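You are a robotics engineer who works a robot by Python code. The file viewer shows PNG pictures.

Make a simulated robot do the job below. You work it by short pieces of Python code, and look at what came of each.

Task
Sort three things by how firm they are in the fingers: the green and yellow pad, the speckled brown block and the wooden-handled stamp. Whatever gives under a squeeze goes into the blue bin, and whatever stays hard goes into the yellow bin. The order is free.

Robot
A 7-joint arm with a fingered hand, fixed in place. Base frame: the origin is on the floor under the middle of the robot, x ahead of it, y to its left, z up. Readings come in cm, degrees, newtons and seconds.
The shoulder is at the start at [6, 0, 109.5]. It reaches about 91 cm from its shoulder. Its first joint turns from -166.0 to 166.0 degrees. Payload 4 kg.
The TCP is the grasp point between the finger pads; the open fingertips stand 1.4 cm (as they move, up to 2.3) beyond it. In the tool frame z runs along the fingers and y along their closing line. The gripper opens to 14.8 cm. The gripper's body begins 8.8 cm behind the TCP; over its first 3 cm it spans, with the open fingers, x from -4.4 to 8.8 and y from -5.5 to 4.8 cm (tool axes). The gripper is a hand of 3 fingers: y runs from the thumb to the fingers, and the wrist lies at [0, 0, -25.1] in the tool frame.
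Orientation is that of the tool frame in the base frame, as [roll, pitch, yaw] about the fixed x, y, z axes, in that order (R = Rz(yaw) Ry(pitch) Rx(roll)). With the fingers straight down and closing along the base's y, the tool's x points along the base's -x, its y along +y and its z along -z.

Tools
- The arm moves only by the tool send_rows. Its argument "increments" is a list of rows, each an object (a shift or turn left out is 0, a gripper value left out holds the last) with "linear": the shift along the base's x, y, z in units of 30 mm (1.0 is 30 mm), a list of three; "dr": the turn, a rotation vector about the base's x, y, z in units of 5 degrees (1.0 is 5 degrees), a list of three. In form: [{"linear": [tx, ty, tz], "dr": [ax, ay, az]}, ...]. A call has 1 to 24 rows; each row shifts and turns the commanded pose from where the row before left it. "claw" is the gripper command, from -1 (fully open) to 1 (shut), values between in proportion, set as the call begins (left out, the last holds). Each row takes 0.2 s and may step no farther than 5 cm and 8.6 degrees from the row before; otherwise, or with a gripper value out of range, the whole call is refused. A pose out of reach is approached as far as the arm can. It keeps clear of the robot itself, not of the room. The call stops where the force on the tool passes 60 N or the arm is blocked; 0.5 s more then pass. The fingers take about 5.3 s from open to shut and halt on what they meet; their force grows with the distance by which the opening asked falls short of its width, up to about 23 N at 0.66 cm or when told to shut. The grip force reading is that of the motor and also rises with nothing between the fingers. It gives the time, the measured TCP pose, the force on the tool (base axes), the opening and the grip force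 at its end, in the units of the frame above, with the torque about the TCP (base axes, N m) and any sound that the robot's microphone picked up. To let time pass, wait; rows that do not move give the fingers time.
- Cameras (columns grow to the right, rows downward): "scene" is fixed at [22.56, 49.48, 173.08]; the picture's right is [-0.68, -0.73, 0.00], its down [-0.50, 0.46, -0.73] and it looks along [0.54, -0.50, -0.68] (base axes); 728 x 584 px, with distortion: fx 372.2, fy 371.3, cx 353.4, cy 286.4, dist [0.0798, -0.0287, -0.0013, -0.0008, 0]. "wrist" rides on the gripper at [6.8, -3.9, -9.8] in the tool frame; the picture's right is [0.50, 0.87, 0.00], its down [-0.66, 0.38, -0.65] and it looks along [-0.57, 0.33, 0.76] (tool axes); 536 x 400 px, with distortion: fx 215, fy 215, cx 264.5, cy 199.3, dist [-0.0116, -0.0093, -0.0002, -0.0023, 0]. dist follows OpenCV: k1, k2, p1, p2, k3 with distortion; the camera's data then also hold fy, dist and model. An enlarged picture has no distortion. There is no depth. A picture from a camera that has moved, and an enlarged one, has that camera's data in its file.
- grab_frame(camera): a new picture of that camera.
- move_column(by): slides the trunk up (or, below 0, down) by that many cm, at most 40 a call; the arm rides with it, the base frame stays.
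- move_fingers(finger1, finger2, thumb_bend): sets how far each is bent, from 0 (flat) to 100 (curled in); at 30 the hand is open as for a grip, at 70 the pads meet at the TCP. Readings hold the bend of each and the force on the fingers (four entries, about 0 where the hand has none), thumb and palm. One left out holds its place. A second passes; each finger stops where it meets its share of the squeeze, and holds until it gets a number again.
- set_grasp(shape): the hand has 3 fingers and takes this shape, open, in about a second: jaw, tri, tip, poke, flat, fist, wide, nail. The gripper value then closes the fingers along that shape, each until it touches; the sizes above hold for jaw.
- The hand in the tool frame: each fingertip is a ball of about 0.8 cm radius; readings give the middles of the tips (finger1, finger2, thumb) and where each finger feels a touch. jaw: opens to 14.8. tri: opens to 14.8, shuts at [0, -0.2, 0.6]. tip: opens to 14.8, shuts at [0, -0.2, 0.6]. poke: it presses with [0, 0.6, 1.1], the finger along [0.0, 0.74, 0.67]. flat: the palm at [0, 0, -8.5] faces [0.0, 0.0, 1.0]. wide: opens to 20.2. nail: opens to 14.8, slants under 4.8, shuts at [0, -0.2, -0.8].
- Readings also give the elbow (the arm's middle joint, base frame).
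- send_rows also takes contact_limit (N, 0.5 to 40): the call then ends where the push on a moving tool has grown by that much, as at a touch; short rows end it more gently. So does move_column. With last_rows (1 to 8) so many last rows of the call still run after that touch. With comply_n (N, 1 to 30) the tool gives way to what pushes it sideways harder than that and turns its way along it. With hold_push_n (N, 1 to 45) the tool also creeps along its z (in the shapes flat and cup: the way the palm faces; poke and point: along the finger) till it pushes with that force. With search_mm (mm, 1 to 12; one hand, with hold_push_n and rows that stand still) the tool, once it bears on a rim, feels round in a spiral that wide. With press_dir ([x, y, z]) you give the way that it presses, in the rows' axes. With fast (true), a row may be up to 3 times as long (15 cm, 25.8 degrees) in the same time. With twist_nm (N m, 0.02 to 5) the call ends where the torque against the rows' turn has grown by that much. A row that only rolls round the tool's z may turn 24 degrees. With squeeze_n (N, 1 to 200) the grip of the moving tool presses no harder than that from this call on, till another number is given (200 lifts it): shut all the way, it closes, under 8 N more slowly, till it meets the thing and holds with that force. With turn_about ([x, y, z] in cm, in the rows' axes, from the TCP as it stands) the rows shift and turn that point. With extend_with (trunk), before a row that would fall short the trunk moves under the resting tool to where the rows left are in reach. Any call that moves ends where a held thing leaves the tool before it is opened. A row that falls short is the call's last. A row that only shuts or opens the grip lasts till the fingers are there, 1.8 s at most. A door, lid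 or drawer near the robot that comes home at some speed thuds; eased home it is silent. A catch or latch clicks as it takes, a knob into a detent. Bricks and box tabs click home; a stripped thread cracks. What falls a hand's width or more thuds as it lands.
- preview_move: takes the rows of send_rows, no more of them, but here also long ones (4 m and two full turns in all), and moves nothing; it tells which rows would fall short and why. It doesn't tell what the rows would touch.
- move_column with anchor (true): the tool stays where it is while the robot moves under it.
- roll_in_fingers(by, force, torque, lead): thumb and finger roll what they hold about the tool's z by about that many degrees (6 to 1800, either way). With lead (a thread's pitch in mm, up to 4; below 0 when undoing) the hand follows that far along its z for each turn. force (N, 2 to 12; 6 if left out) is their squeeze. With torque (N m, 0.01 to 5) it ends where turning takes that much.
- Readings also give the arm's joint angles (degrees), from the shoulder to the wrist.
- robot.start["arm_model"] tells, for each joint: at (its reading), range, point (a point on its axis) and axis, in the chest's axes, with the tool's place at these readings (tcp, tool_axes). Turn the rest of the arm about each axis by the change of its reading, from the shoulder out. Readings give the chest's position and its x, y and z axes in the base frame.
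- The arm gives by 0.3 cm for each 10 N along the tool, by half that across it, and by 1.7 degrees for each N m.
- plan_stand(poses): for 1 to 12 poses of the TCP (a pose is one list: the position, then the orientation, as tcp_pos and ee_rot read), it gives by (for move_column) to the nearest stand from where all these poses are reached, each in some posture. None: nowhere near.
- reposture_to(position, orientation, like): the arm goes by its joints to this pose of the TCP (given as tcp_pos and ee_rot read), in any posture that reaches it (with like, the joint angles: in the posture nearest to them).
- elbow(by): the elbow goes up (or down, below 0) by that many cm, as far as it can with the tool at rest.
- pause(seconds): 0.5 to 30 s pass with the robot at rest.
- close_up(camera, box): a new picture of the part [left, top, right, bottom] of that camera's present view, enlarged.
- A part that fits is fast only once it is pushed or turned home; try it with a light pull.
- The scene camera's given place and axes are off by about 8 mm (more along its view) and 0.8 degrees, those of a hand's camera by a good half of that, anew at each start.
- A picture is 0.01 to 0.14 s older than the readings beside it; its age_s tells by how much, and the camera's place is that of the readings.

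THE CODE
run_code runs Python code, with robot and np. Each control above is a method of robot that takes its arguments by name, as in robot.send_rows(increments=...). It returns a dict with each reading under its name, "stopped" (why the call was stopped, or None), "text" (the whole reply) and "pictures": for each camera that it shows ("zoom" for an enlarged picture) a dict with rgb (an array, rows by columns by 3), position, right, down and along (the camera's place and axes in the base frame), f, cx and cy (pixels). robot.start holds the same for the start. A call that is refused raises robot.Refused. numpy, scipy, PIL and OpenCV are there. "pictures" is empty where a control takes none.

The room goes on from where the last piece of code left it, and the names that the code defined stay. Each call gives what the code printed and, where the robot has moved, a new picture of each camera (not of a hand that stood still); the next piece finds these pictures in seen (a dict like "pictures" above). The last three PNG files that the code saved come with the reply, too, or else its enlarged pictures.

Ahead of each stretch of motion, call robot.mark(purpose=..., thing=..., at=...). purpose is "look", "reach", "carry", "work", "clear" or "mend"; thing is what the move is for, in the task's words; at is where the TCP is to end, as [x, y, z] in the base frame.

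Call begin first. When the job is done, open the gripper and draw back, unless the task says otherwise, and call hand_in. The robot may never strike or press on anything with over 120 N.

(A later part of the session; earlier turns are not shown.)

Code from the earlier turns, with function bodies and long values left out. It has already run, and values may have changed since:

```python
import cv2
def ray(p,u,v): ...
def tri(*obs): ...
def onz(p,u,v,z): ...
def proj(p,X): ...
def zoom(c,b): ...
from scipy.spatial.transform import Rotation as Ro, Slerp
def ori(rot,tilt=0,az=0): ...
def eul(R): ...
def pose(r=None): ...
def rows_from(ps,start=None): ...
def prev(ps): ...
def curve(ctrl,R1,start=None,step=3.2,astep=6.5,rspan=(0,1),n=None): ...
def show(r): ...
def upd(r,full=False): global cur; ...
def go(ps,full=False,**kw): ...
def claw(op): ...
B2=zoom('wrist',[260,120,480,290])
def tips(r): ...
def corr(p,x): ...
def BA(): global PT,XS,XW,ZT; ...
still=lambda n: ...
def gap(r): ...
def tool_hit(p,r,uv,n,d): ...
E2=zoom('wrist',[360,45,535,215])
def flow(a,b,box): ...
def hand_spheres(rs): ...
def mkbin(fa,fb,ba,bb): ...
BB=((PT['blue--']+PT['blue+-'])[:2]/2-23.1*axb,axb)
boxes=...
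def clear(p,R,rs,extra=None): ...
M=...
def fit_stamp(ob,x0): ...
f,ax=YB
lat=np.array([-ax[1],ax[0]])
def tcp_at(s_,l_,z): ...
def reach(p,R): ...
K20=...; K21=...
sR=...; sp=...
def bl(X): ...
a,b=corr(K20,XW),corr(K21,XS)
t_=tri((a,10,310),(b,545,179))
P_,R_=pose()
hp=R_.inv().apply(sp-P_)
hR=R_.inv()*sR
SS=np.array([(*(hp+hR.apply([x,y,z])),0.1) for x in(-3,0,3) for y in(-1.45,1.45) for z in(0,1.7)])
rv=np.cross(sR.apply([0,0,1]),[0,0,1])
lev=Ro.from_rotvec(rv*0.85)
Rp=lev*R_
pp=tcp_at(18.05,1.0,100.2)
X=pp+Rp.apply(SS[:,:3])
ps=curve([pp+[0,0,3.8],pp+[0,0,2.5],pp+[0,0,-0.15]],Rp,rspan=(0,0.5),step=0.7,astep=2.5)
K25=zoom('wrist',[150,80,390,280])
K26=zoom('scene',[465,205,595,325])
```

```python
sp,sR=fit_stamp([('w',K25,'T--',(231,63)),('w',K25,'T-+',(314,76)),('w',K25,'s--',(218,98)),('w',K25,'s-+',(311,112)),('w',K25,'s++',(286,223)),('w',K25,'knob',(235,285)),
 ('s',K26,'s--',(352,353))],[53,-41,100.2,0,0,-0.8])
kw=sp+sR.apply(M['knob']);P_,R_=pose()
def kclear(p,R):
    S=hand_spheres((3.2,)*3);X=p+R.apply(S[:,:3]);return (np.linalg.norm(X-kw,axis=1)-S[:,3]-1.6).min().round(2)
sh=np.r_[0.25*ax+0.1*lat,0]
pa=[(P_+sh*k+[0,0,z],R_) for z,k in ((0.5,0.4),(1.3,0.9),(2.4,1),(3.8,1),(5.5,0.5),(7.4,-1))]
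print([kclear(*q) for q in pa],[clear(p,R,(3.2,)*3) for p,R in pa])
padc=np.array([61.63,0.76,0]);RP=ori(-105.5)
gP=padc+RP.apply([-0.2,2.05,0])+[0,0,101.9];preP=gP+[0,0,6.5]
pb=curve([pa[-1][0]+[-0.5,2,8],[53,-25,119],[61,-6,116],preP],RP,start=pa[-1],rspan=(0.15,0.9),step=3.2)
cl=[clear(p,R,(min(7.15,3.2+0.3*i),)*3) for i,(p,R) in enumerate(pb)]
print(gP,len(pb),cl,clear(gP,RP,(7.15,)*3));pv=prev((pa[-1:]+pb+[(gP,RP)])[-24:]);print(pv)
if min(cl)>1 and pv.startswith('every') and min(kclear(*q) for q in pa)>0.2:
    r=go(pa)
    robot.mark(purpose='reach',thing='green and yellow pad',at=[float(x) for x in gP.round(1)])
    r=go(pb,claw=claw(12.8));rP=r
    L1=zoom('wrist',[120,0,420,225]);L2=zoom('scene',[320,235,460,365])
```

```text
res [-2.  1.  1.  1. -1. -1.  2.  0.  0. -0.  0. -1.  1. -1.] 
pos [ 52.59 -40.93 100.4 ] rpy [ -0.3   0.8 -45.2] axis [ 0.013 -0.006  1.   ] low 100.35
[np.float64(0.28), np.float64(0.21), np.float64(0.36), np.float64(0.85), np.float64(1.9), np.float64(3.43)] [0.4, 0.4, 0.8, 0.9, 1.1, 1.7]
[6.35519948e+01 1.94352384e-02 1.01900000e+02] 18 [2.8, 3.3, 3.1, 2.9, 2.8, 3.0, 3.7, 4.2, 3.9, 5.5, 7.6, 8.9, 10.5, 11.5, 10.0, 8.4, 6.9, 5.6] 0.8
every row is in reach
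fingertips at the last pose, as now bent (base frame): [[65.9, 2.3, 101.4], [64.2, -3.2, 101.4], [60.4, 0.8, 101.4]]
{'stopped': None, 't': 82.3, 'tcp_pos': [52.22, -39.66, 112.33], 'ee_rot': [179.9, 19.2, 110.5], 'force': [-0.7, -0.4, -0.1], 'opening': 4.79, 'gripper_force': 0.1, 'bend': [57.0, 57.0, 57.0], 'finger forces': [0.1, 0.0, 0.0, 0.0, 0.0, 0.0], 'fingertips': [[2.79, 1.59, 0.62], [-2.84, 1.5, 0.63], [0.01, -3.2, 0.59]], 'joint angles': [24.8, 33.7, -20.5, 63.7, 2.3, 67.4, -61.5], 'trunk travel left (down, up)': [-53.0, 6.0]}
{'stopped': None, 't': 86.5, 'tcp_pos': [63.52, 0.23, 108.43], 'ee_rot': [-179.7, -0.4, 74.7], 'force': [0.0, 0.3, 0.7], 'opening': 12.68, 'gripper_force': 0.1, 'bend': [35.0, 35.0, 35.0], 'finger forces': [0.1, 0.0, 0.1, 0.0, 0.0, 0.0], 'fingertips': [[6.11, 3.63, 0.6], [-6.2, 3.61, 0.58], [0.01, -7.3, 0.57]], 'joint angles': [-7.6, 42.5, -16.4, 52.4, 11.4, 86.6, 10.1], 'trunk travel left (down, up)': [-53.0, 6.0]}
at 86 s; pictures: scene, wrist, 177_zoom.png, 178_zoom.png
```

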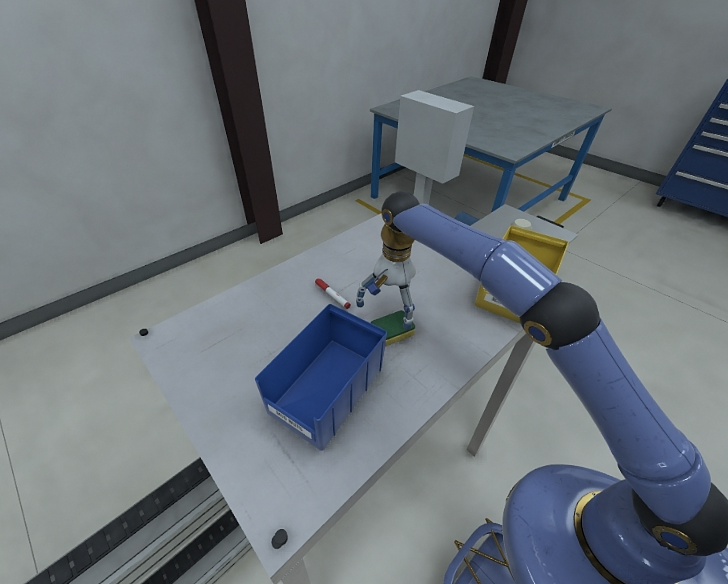

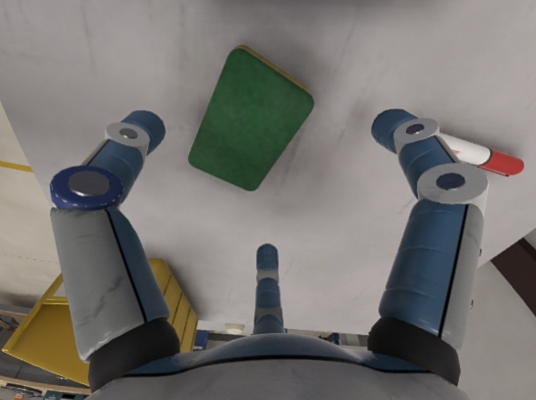

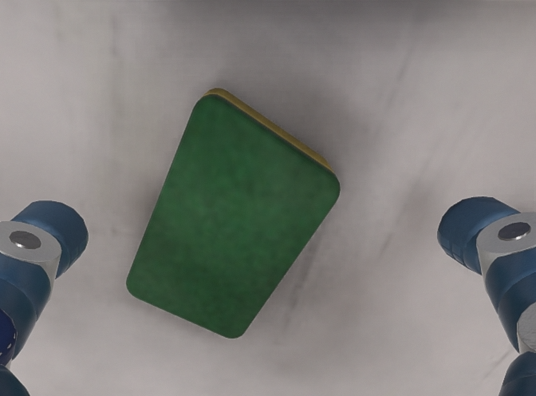

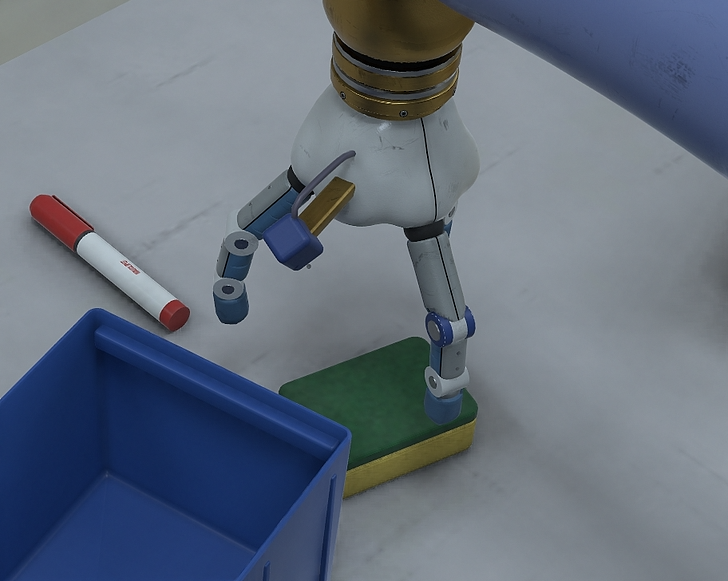

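```python
a=corr(L1,XW);im=L1['rgb'].astype(int)
m=((im[...,1]-im[...,0])>14)&((im[...,1]-im[...,2])>8)
cs,_=cv2.findContours(cv2.morphologyEx(m.astype(np.uint8),cv2.MORPH_OPEN,np.ones((3,3))),cv2.RETR_EXTERNAL,cv2.CHAIN_APPROX_NONE)
c=max(cs,key=cv2.contourArea)[:,0]
for z in (102.6,102.9):
    XY=np.array([onz(a,u,v,z)[:2] for u,v in c],np.float32);print(z,cv2.minAreaRect(XY))
print(tri((a,236,337),(corr(E2,XW),101,223),(corr(B2,XW),163,162)),tri((a,128,289),(corr(E2,XW),169,104),(corr(B2,XW),285,79)))
P_,R_=pose();b=corr(L2,XS)
for nm,t in dict(lens=[6.8,-3.9,-9.8],c=[7.7,-4.45,-10.9],back=[8.9,-5.15,-11.0],backtop=[7.8,-4.5,-12.3]).items():print(nm,proj(b,P_+R_.apply(t)).round())
print([proj(b,t).round() for t in tips(r)], b['f']/((P_+[0,7,10]-b['position'])@b['along']))
```

```text
102.6 ((61.62632369995117, 0.6396255493164062), (9.661941528320312, 6.553472518920898), 74.05474090576172)
102.9 ((61.620670318603516, 0.776270866394043), (9.480709075927734, 6.432317733764648), 74.11284637451172)
(array([ 63.28,  -4.37, 102.87]), [0.04, 0.08, 0.07]) (array([ 57.48,  -2.81, 102.77]), [0.02, 0.09, 0.08])
lens [302. 254.]
c [292. 250.]
back [276. 266.]
backtop [292. 228.]
[array([236., 306.]), array([430., 237.]), array([443., 404.])] 21.22434465009808
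at 86 s; pictures: none, as the robot has not moved
```

```python
RP=ori(-105.8);gP=np.array([61.62,0.75,101.9])+RP.apply([-0.1,2.0,0])
r=go(curve([gP+[0,0,3],gP],RP,step=1.5),contact_limit=5)
if not r['stopped']:
    robot.mark(purpose='work',thing='green and yellow pad',at=[float(x) for x in gP.round(1)])
    r=upd(robot.send_rows(increments=still(2),claw=1,squeeze_n=3),True);rp3=r;print(gap(r))
    L3=zoom('wrist',[110,35,410,260])
```

```text
{'stopped': None, 't': 89.5, 'tcp_pos': [63.58, 0.04, 101.82], 'ee_rot': [-179.9, -0.1, 74.1], 'force': [0.2, -0.3, -0.3], 'opening': 12.68, 'gripper_force': 0.0, 'bend': [35.0, 35.0, 35.0], 'finger forces': [0.0, 0.0, 0.0, 0.0, 0.0, 0.1], 'fingertips': [[6.11, 3.63, 0.6], [-6.2, 3.61, 0.58], [0.01, -7.3, 0.57]], 'joint angles': [-9.7, 43.4, -18.4, 62.8, 13.1, 75.7, 8.7], 'trunk travel left (down, up)': [-53.0, 6.0]}
t: 95.2
tcp_pos: [63.57, 0.04, 101.85]
ee_rot: [180.0, -0.1, 74.1]
force: [0.3, 0.3, 0.0]
mean force: [0.03, 0.07, 0.04]
moment: [0.02, 0.01, -0.03]
opening: 6.12
gripper_force: 0.0
shape: jaw
bend: [62.0, 60.0, 45.0]
finger forces: [0.1, 0.0, 0.0, 0.0, 0.0, 0.0]
fingertips: [[1.84, 1.09, 0.72], [-2.32, 1.4, 0.71], [0.01, -5.65, 0.46]]
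joint angles: [-9.7, 43.4, -18.4, 62.8, 13.1, 75.7, 8.7]
elbow: [31.48, 3.24, 131.37]
joints allow a turn about the tool's z of: [180.0, -200.0]
trunk travel left (down, up): [-53.0, 6.0]
chest position: [-0.06, -0.07, 109.46]
chest axes: [[1.0, 0.0, -0.0001], [0.0, 1.0, -0.0001], [0.0001, 0.0001, 1.0]]
5.3
at 95 s; pictures: scene, wrist, 182_zoom.png
```

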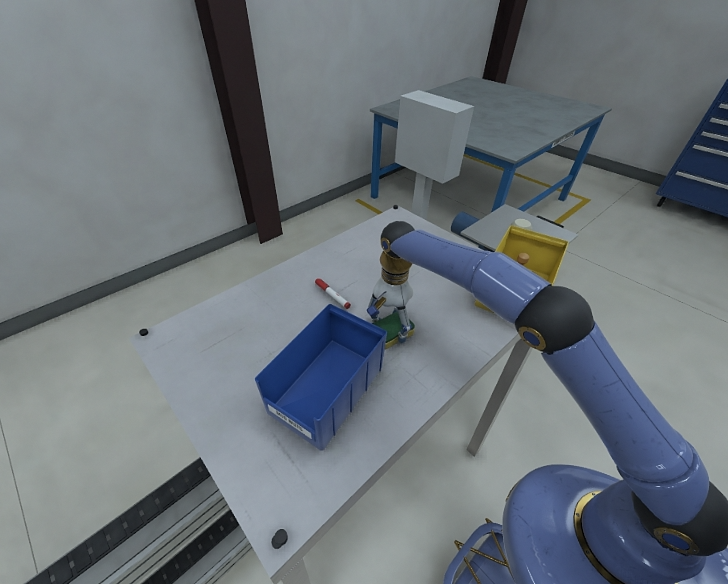

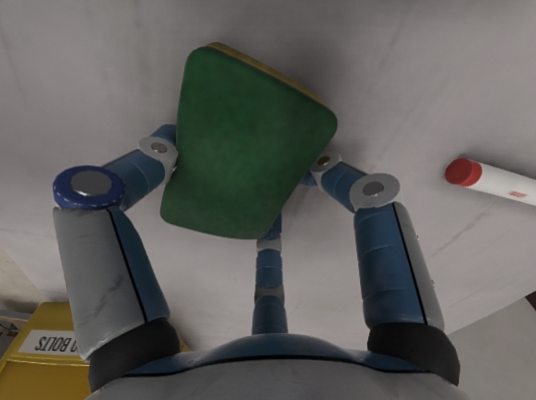

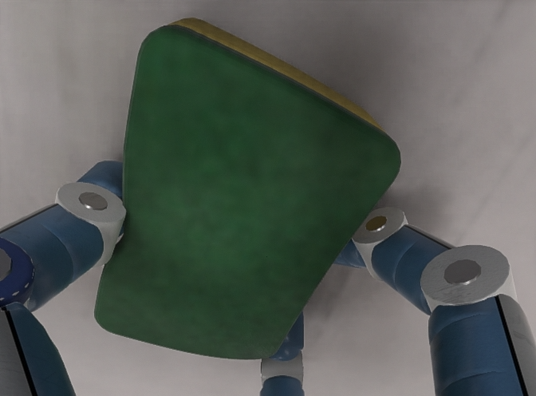

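```python
r=upd(robot.send_rows(increments=still(2)),True);print(gap(r))
L4=zoom('wrist',[110,35,410,260]);L5=zoom('scene',[345,280,445,360])
```

```text
t: 95.9
tcp_pos: [63.57, 0.04, 101.85]
ee_rot: [180.0, -0.1, 74.1]
force: [0.6, 0.9, 0.3]
mean force: [-0.12, 0.31, -0.1]
moment: [0.02, -0.02, -0.07]
opening: 5.93
gripper_force: 2.9
shape: jaw
bend: [66.0, 59.0, 45.0]
finger forces: [0.0, 0.1, 0.1, 0.1, 0.0, 0.1]
fingertips: [[1.33, 0.83, 0.62], [-2.34, 1.42, 0.56], [0.01, -5.65, 0.46]]
joint angles: [-9.7, 43.4, -18.4, 62.8, 13.1, 75.7, 8.7]
elbow: [31.48, 3.24, 131.37]
joints allow a turn about the tool's z of: [180.0, -200.0]
trunk travel left (down, up): [-53.0, 6.0]
chest position: [-0.06, -0.07, 109.46]
chest axes: [[1.0, 0.0, -0.0001], [0.0, 1.0, -0.0001], [0.0001, 0.0001, 1.0]]
5.18
at 96 s; pictures: scene, wrist, 185_zoom.png, 186_zoom.png
```

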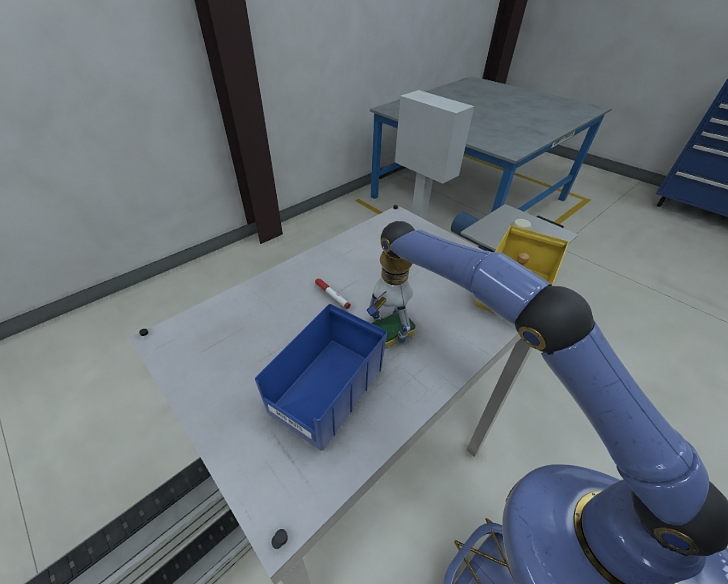

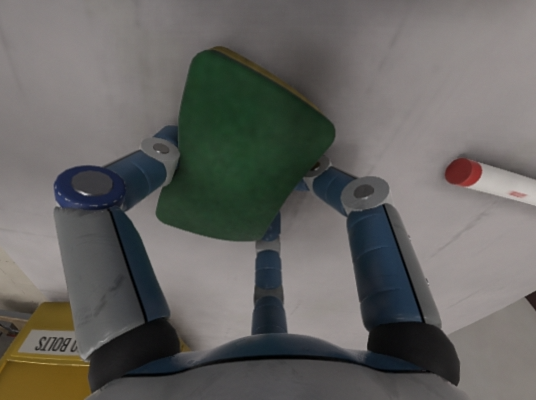

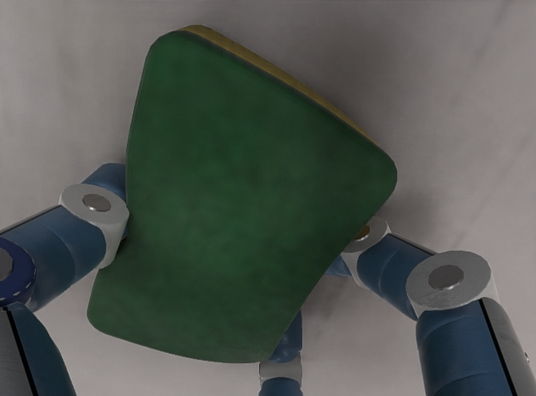

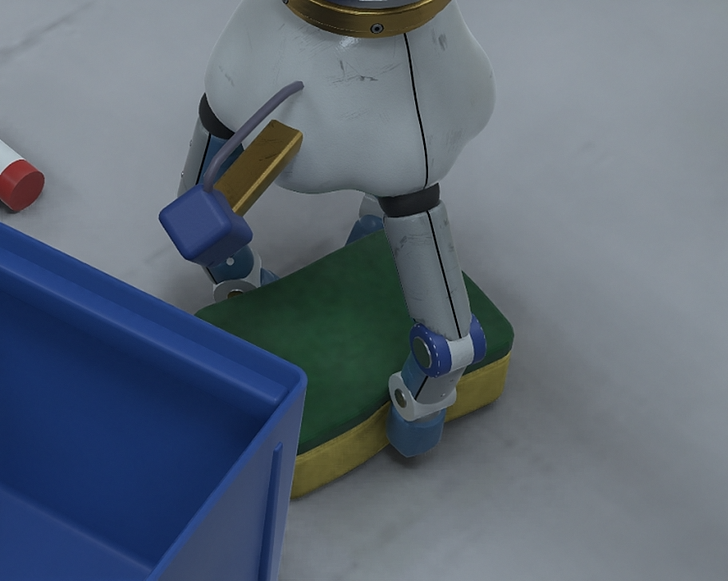

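```python
fb,axb=BB;latb=np.array([-axb[1],axb[0]]);print(fb,axb,latb)
RB=ori(np.degrees(np.arctan2(axb[1],axb[0])));RBt=ori(np.degrees(np.arctan2(axb[1],axb[0])),8,16)
dB=np.r_[fb+12.3*axb+1.65*latb,102.3];print(dB,clear(dB,RB,(5.5,5.5,6.5)))
robot.mark(purpose='carry',thing='green and yellow pad',at=[float(x) for x in dB.round(1)])
P_,R_=pose()
r=go(curve([P_+[0,-0.1,4]],R_,step=1.3));print(gap(r))
L6=zoom('wrist',[110,35,410,260]);L7=zoom('scene',[335,255,455,360])
```

```text
[56.78406304 33.97712128] [ 0.2668559  -0.96373644] [0.96373644 0.2668559 ]
[ 61.65655573  22.56347528 102.3       ] 0.6
{'stopped': None, 't': 97.3, 'tcp_pos': [63.46, -0.06, 105.89], 'ee_rot': [180.0, -0.1, 74.0], 'force': [-0.6, -0.5, 0.0], 'opening': 5.75, 'gripper_force': 3.6, 'bend': [67.0, 60.0, 45.0], 'finger forces': [0.0, 0.0, 0.0, 0.0, 0.0, 0.1], 'fingertips': [[1.08, 0.79, 0.62], [-2.12, 1.35, 0.5], [0.06, -5.61, 0.47]], 'joint angles': [-9.0, 42.4, -18.5, 57.5, 12.6, 81.9, 9.2], 'trunk travel left (down, up)': [-53.0, 6.0]}
5.08
at 97 s; pictures: scene, wrist, 189_zoom.png, 190_zoom.png
```

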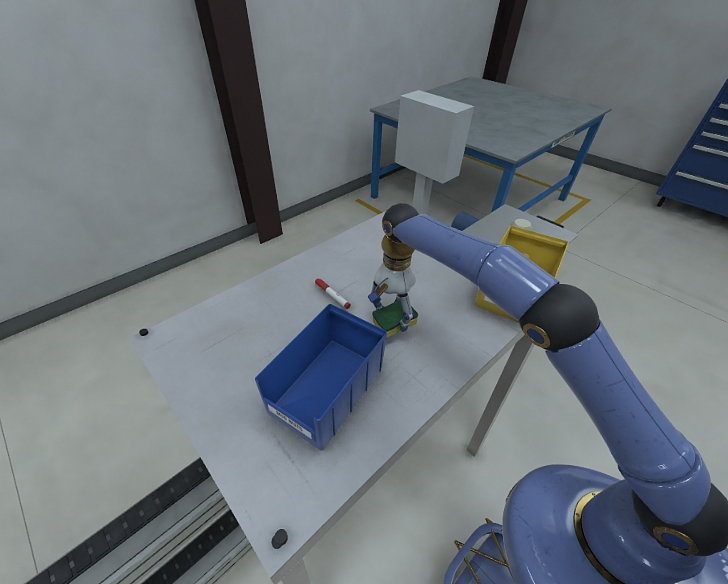

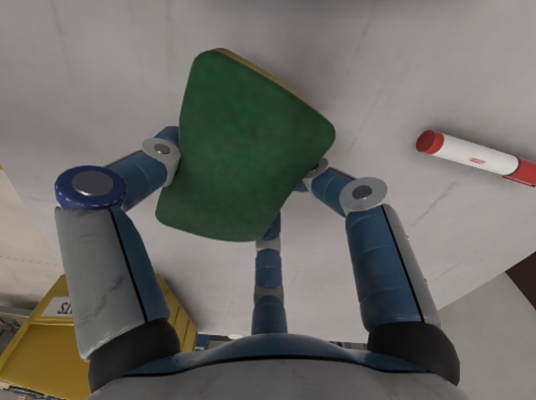

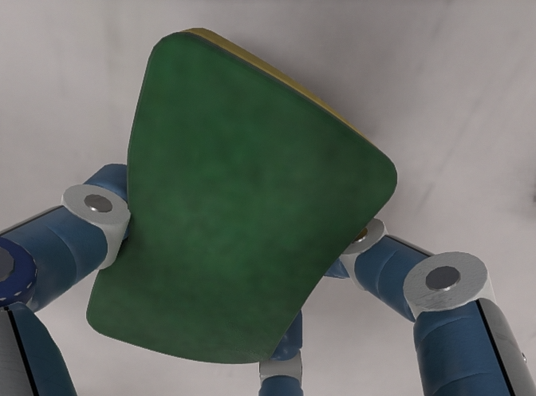

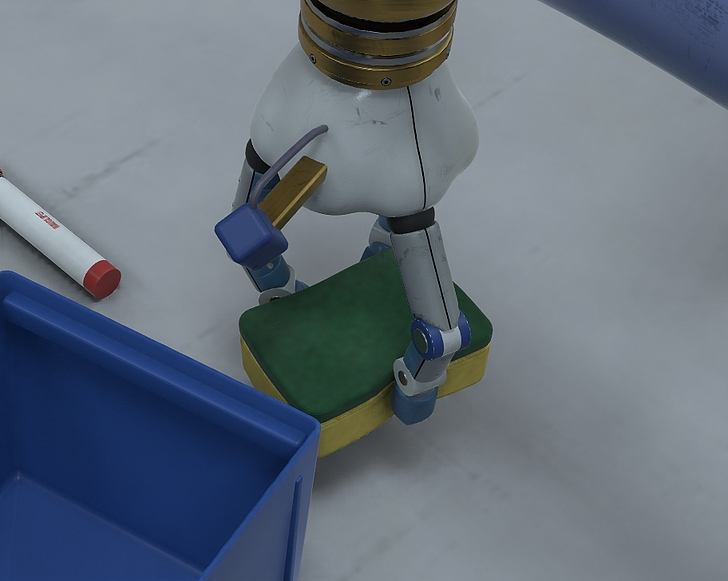

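```python
PS=np.array([(x,y,z,0.1) for x in(-5,0,5) for y in(-6.3,1.3) for z in(-1.2,2.1)])
P_,R_=pose();RBt=ori(-74.5,7,16);hovB=dB+[0.2,0,12.0]
ps=curve([P_+[-1.2,-0.5,13],P_+[-1,3,13],hovB+[0,-3,4],hovB],RBt,rspan=(0,0.7),step=2.2,astep=5)
cl=[clear(p,R,(1.4,2.6,5.6),PS) for p,R in ps];pv=prev(ps)
print(len(ps),[p.round(1).tolist() for p,_ in ps],cl,max(reach(*q) for q in ps),pv)
if min(cl)>1 and pv.startswith('every'):
    r=go(ps);print(gap(r))
    L8=zoom('wrist',[0,0,536,400]);L9=zoom('scene',[235,250,435,460])
```

```text
19 [[63.4, -0.1, 106.9], [63.3, -0.1, 108.1], [63.1, -0.1, 109.5], [63.0, 0.1, 111.1], [62.8, 0.5, 112.8], [62.7, 1.2, 114.5], [62.5, 2.5, 116.0], [62.4, 4.3, 117.0], [62.3, 6.3, 117.5], [62.2, 8.4, 117.7], [62.2, 10.5, 117.8], [62.1, 12.5, 117.6], [62.1, 14.5, 117.4], [62.0, 16.3, 117.1], [62.0, 18.0, 116.7], [61.9, 19.5, 116.2], [61.9, 20.8, 115.6], [61.9, 21.9, 115.0], [61.9, 22.6, 114.3]] [3.8, 3.9, 3.9, 3.9, 3.7, 3.1, 2.3, 2.1, 2.4, 2.6, 2.5, 2.4, 2.2, 1.7, 1.6, 2.1, 2.4, 2.6, 2.6] 64.54872489751989 every row is in reach
fingertips at the last pose, as now bent (base frame): [[62.5, 23.7, 113.8], [63.8, 20.7, 113.9], [56.6, 21.0, 113.1]]
{'stopped': None, 't': 101.5, 'tcp_pos': [61.99, 22.39, 114.14], 'ee_rot': [173.1, 0.2, 105.5], 'force': [0.2, -0.2, -0.1], 'opening': 5.75, 'gripper_force': 2.9, 'bend': [67.0, 60.0, 45.0], 'finger forces': [0.0, 0.1, 0.1, 0.0, 0.0, 0.0], 'fingertips': [[1.08, 0.79, 0.62], [-2.12, 1.35, 0.5], [0.06, -5.61, 0.47]], 'joint angles': [-26.2, 42.9, -10.3, 40.7, 6.3, 89.8, 3.8], 'trunk travel left (down, up)': [-53.0, 6.0]}
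5.08
at 102 s; pictures: scene, wrist, 194_zoom.png, 195_zoom.png
```

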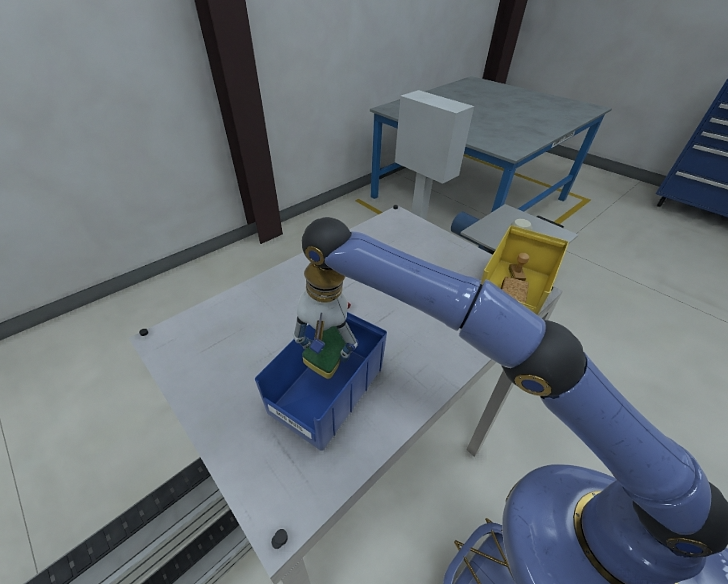

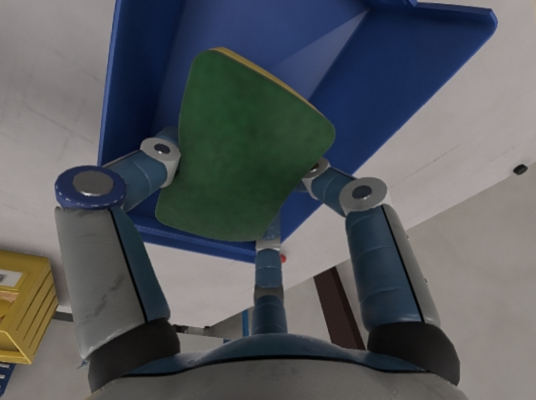

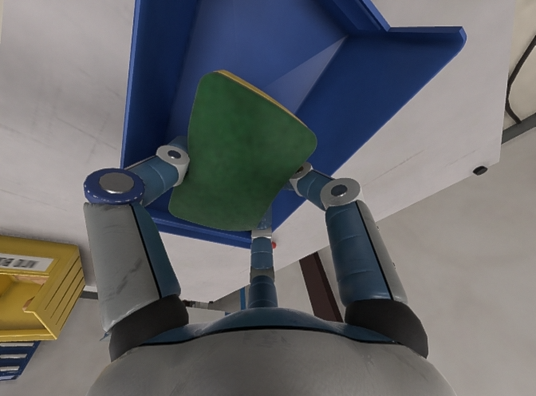

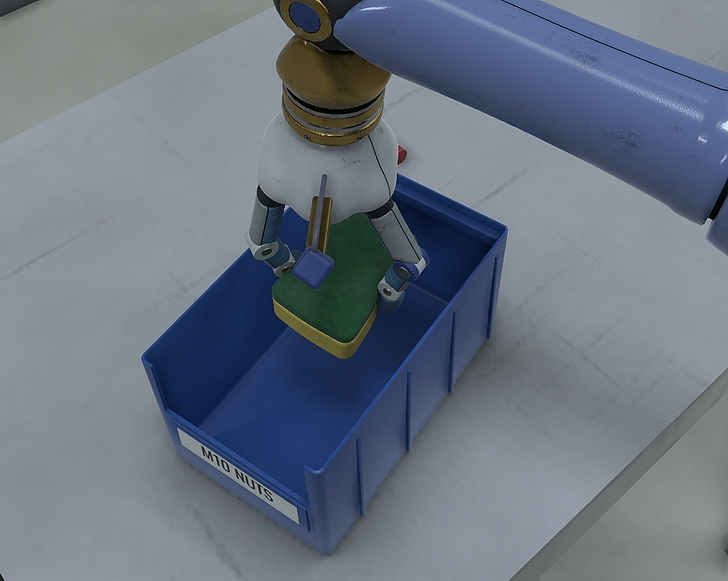

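```python
a=corr(seen['wrist'],XW)
def bb(X):return np.array([(X[:2]-fb)@axb,(X[:2]-fb)@latb,X[2]]).round(2)
t_=tri((a,497,22),(corr(L9,XS),143,358));print(bb(t_[0]),t_[1])
L=[bb(onz(a,*uv,112.35)) for uv in [(114,10),(100,140),(497,24),(400,126)]];print(L)
mid=((L[0][1]+L[1][1])/2+(L[2][1]+L[3][1])/2)/2;print(mid)
if abs(mid)<0.5:
    dB=np.r_[fb+12.3*axb+(1.6+mid*0.7)*latb,102.25]
    ps=curve([dB+[0.2,0.05,6.0]],RB,step=1.6,astep=2.5)
    print([clear(p,R,(1.4,2.6,5.6),PS) for p,R in ps],[round(reach(*q),1) for q in ps])
    r=go(ps)
    r=go(curve([dB],RB,step=0.8),contact_limit=3)
    L10=zoom('scene',[235,250,435,460])
```

```text
[  0.13   7.52 112.21] [0.09, 0.09]
[array([  8.41,  -7.39, 112.35]), array([ 14.61,  -7.44, 112.35]), array([  0.24,   7.35, 112.35]), array([  6.11,   7.42, 112.35])]
-0.015000000000000124
[2.4, 2.1, 1.8, 1.5, 1.0] [np.float64(64.5), np.float64(64.5), np.float64(64.6), np.float64(64.7), np.float64(64.8)]
{'stopped': None, 't': 102.9, 'tcp_pos': [61.67, 22.73, 108.46], 'ee_rot': [179.7, -0.1, 105.6], 'force': [0.2, 0.6, 0.5], 'opening': 5.75, 'gripper_force': 3.5, 'bend': [67.0, 60.0, 45.0], 'finger forces': [0.0, 0.1, 0.1, 0.0, 0.0, 0.1], 'fingertips': [[1.08, 0.79, 0.62], [-2.12, 1.35, 0.5], [0.06, -5.61, 0.47]], 'joint angles': [-25.4, 49.2, -9.3, 39.2, 7.0, 91.7, 3.9], 'trunk travel left (down, up)': [-53.0, 6.0]}
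{'stopped': None, 't': 105.8, 'tcp_pos': [61.74, 22.42, 102.11], 'ee_rot': [180.0, 0.2, 105.3], 'force': [0.3, 1.3, 0.8], 'opening': 5.75, 'gripper_force': 2.9, 'bend': [67.0, 60.0, 45.0], 'finger forces': [0.0, 0.0, 0.0, 0.0, 0.1, 0.0], 'fingertips': [[1.08, 0.79, 0.62], [-2.12, 1.35, 0.5], [0.06, -5.61, 0.47]], 'joint angles': [-26.0, 48.6, -9.1, 51.5, 6.8, 80.4, 3.5], 'trunk travel left (down, up)': [-53.0, 6.0]}
at 106 s; pictures: scene, wrist, 199_zoom.png
```

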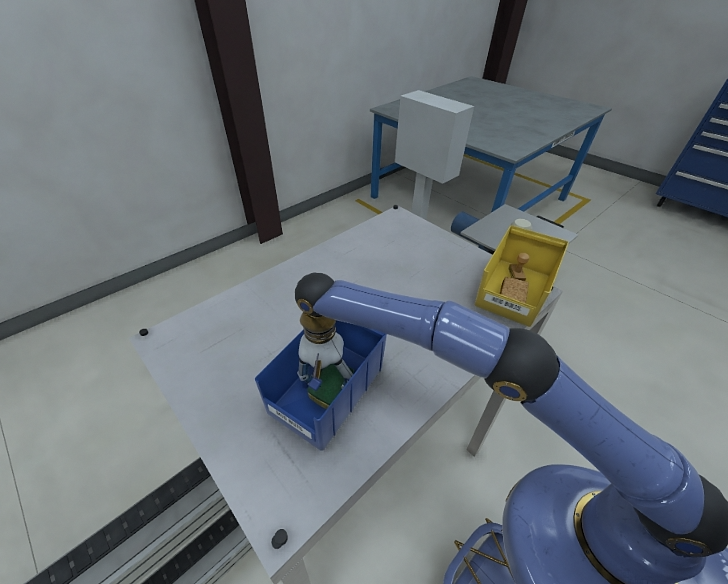

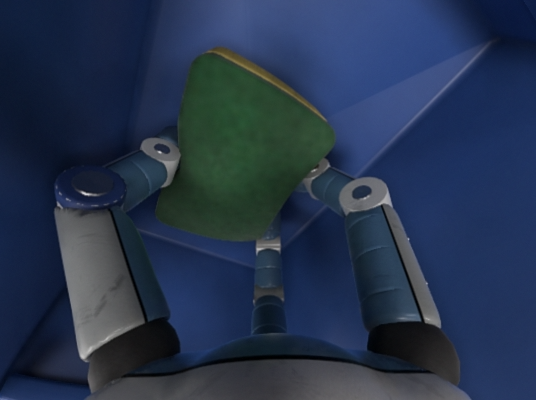

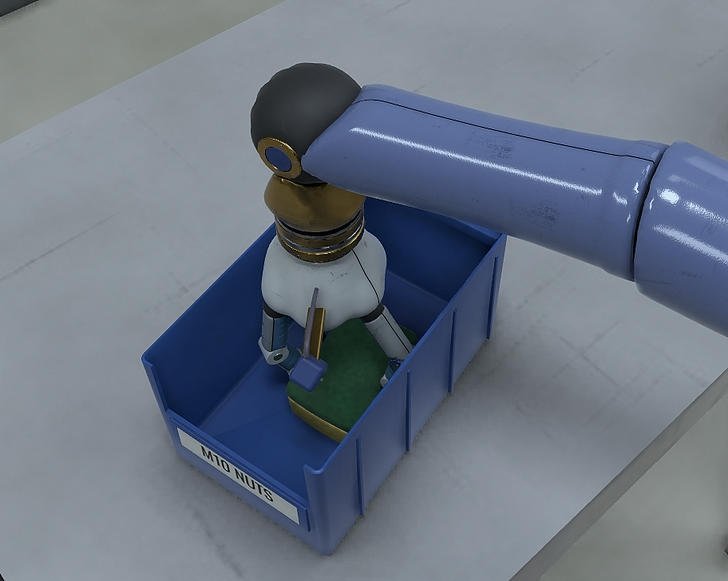

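```python
end=np.array([48,15,125.])
robot.mark(purpose='clear',thing='green and yellow pad',at=[48,15,125])
r=upd(robot.send_rows(increments=still(1),claw=claw(11.8)))
if min(r['bend'])>42 or max(r['bend'])>42: r=upd(robot.send_rows(increments=still(4)))
L11=zoom('wrist',[110,35,410,260])
P_,R_=pose()
pa=[(P_+[0,0,z],R_) for z in (0.7,2,3.8,5.8,7.8)]
pb=curve([P_+[0.3,0.1,16],P_+[-3,-1.5,19],end],ori(-74.5,10,16),start=pa[-1],rspan=(0,0.4),step=3.2)
cl=[clear(p,R,(6.7,)*3) for p,R in pa+pb];pv=prev(pa+pb);print(cl,max(reach(*q) for q in pa+pb),pv)
if min(cl)>0.35 and pv.startswith('every') and max(r['bend'])<=42:
    k=next(i for i,(p,_) in enumerate(pb) if p[2]>116)+1
    r=go(pa+pb[:k]);r=go(pb[k:],claw=-1)
    L12=zoom('scene',[235,260,435,460]);L13=zoom('scene',[460,215,590,330])
```

```text
{'stopped': None, 't': 107.1, 'tcp_pos': [61.74, 22.43, 102.13], 'ee_rot': [180.0, 0.2, 105.3], 'force': [0.2, 0.3, -0.8], 'opening': 12.08, 'gripper_force': 0.0, 'bend': [37.0, 38.0, 37.0], 'finger forces': [0.0, 0.0, 0.0, 0.0, 0.1, 0.1], 'fingertips': [[5.95, 3.42, 0.54], [-5.75, 3.37, 0.64], [0.07, -6.7, 0.59]], 'joint angles': [-26.1, 48.5, -9.1, 51.5, 6.8, 80.4, 3.5], 'trunk travel left (down, up)': [-53.0, 6.0]}
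[0.5, 0.5, 0.5, 0.5, 1.1, 1.1, 1.1, 1.7, 3.4, 5.6, 8.0, 9.9, 10.6, 11.3, 12.0] 65.29201364514313 every row is in reach
fingertips at the last pose, as now bent (base frame): [[49.6, 21.6, 125.1], [52.8, 10.4, 125.0], [41.6, 13.3, 123.3]]
{'stopped': None, 't': 109.3, 'tcp_pos': [59.55, 21.33, 118.3], 'ee_rot': [170.9, -0.2, 105.3], 'force': [-0.3, -0.6, 0.9], 'opening': 11.87, 'gripper_force': 0.0, 'bend': [38.0, 38.0, 38.0], 'finger forces': [0.1, 0.0, 0.0, 0.0, 0.0, 0.1], 'fingertips': [[5.86, 3.31, 0.6], [-5.89, 3.28, 0.55], [0.07, -6.7, 0.59]], 'joint angles': [-26.5, 34.9, -9.4, 47.4, 5.0, 88.9, 4.1], 'trunk travel left (down, up)': [-53.0, 6.0]}
{'stopped': None, 't': 110.9, 'tcp_pos': [47.99, 15.04, 125.17], 'ee_rot': [169.8, 0.1, 105.5], 'force': [-1.1, -1.6, 0.6], 'opening': 14.78, 'gripper_force': 0.1, 'bend': [30.0, 30.0, 30.0], 'finger forces': [0.1, 0.1, 0.0, 0.1, 0.1, 0.1], 'fingertips': [[7.06, 4.03, 0.67], [-7.05, 4.09, 0.56], [-0.05, -8.21, 0.62]], 'joint angles': [-31.5, 8.7, -13.5, 74.6, 1.6, 86.7, 2.7], 'trunk travel left (down, up)': [-53.0, 6.0]}
at 111 s; pictures: scene, wrist, 202_zoom.png, 206_zoom.png, 207_zoom.png
```

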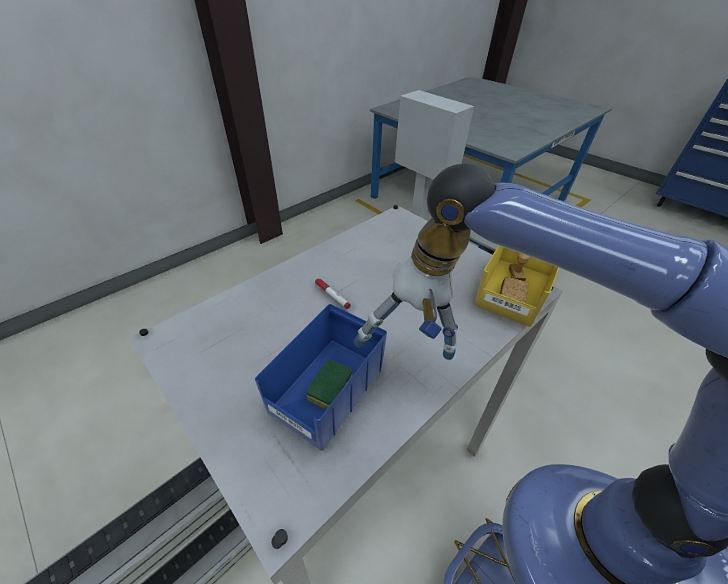

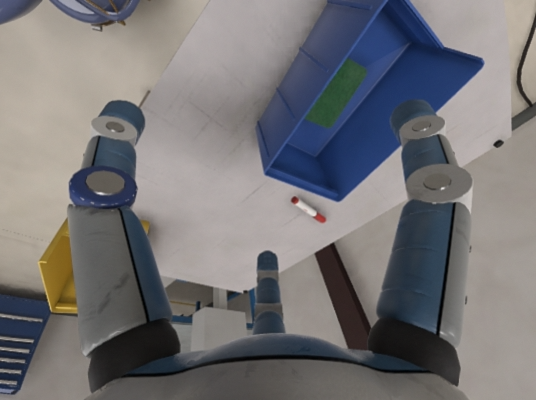

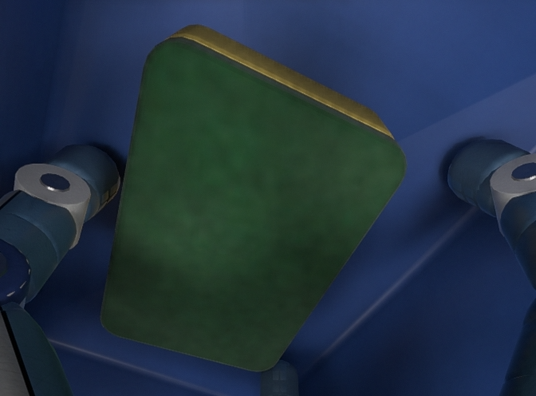

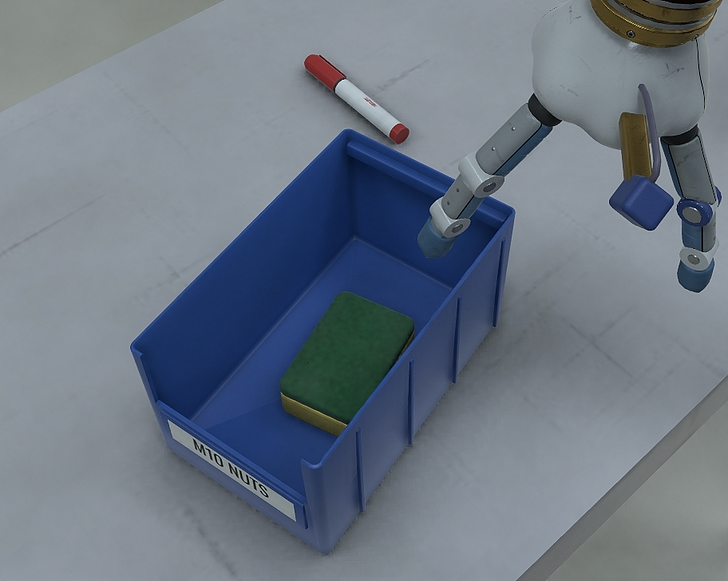

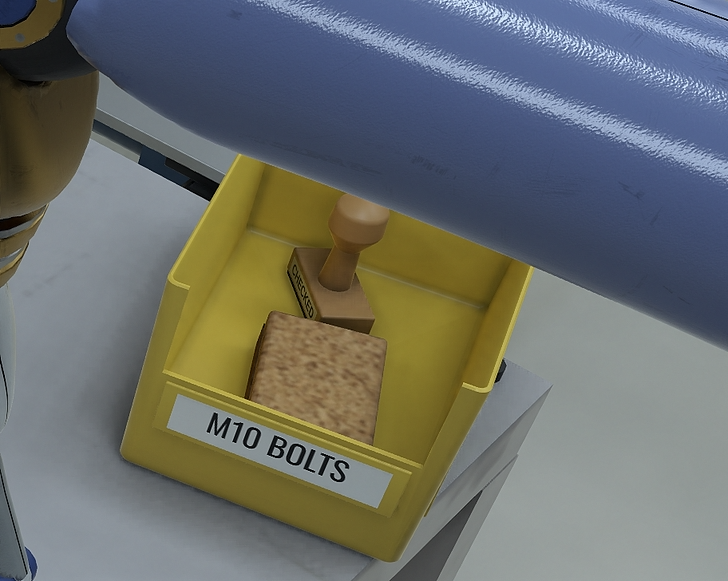

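Request:
hand_in()

```text
Handed in.
```

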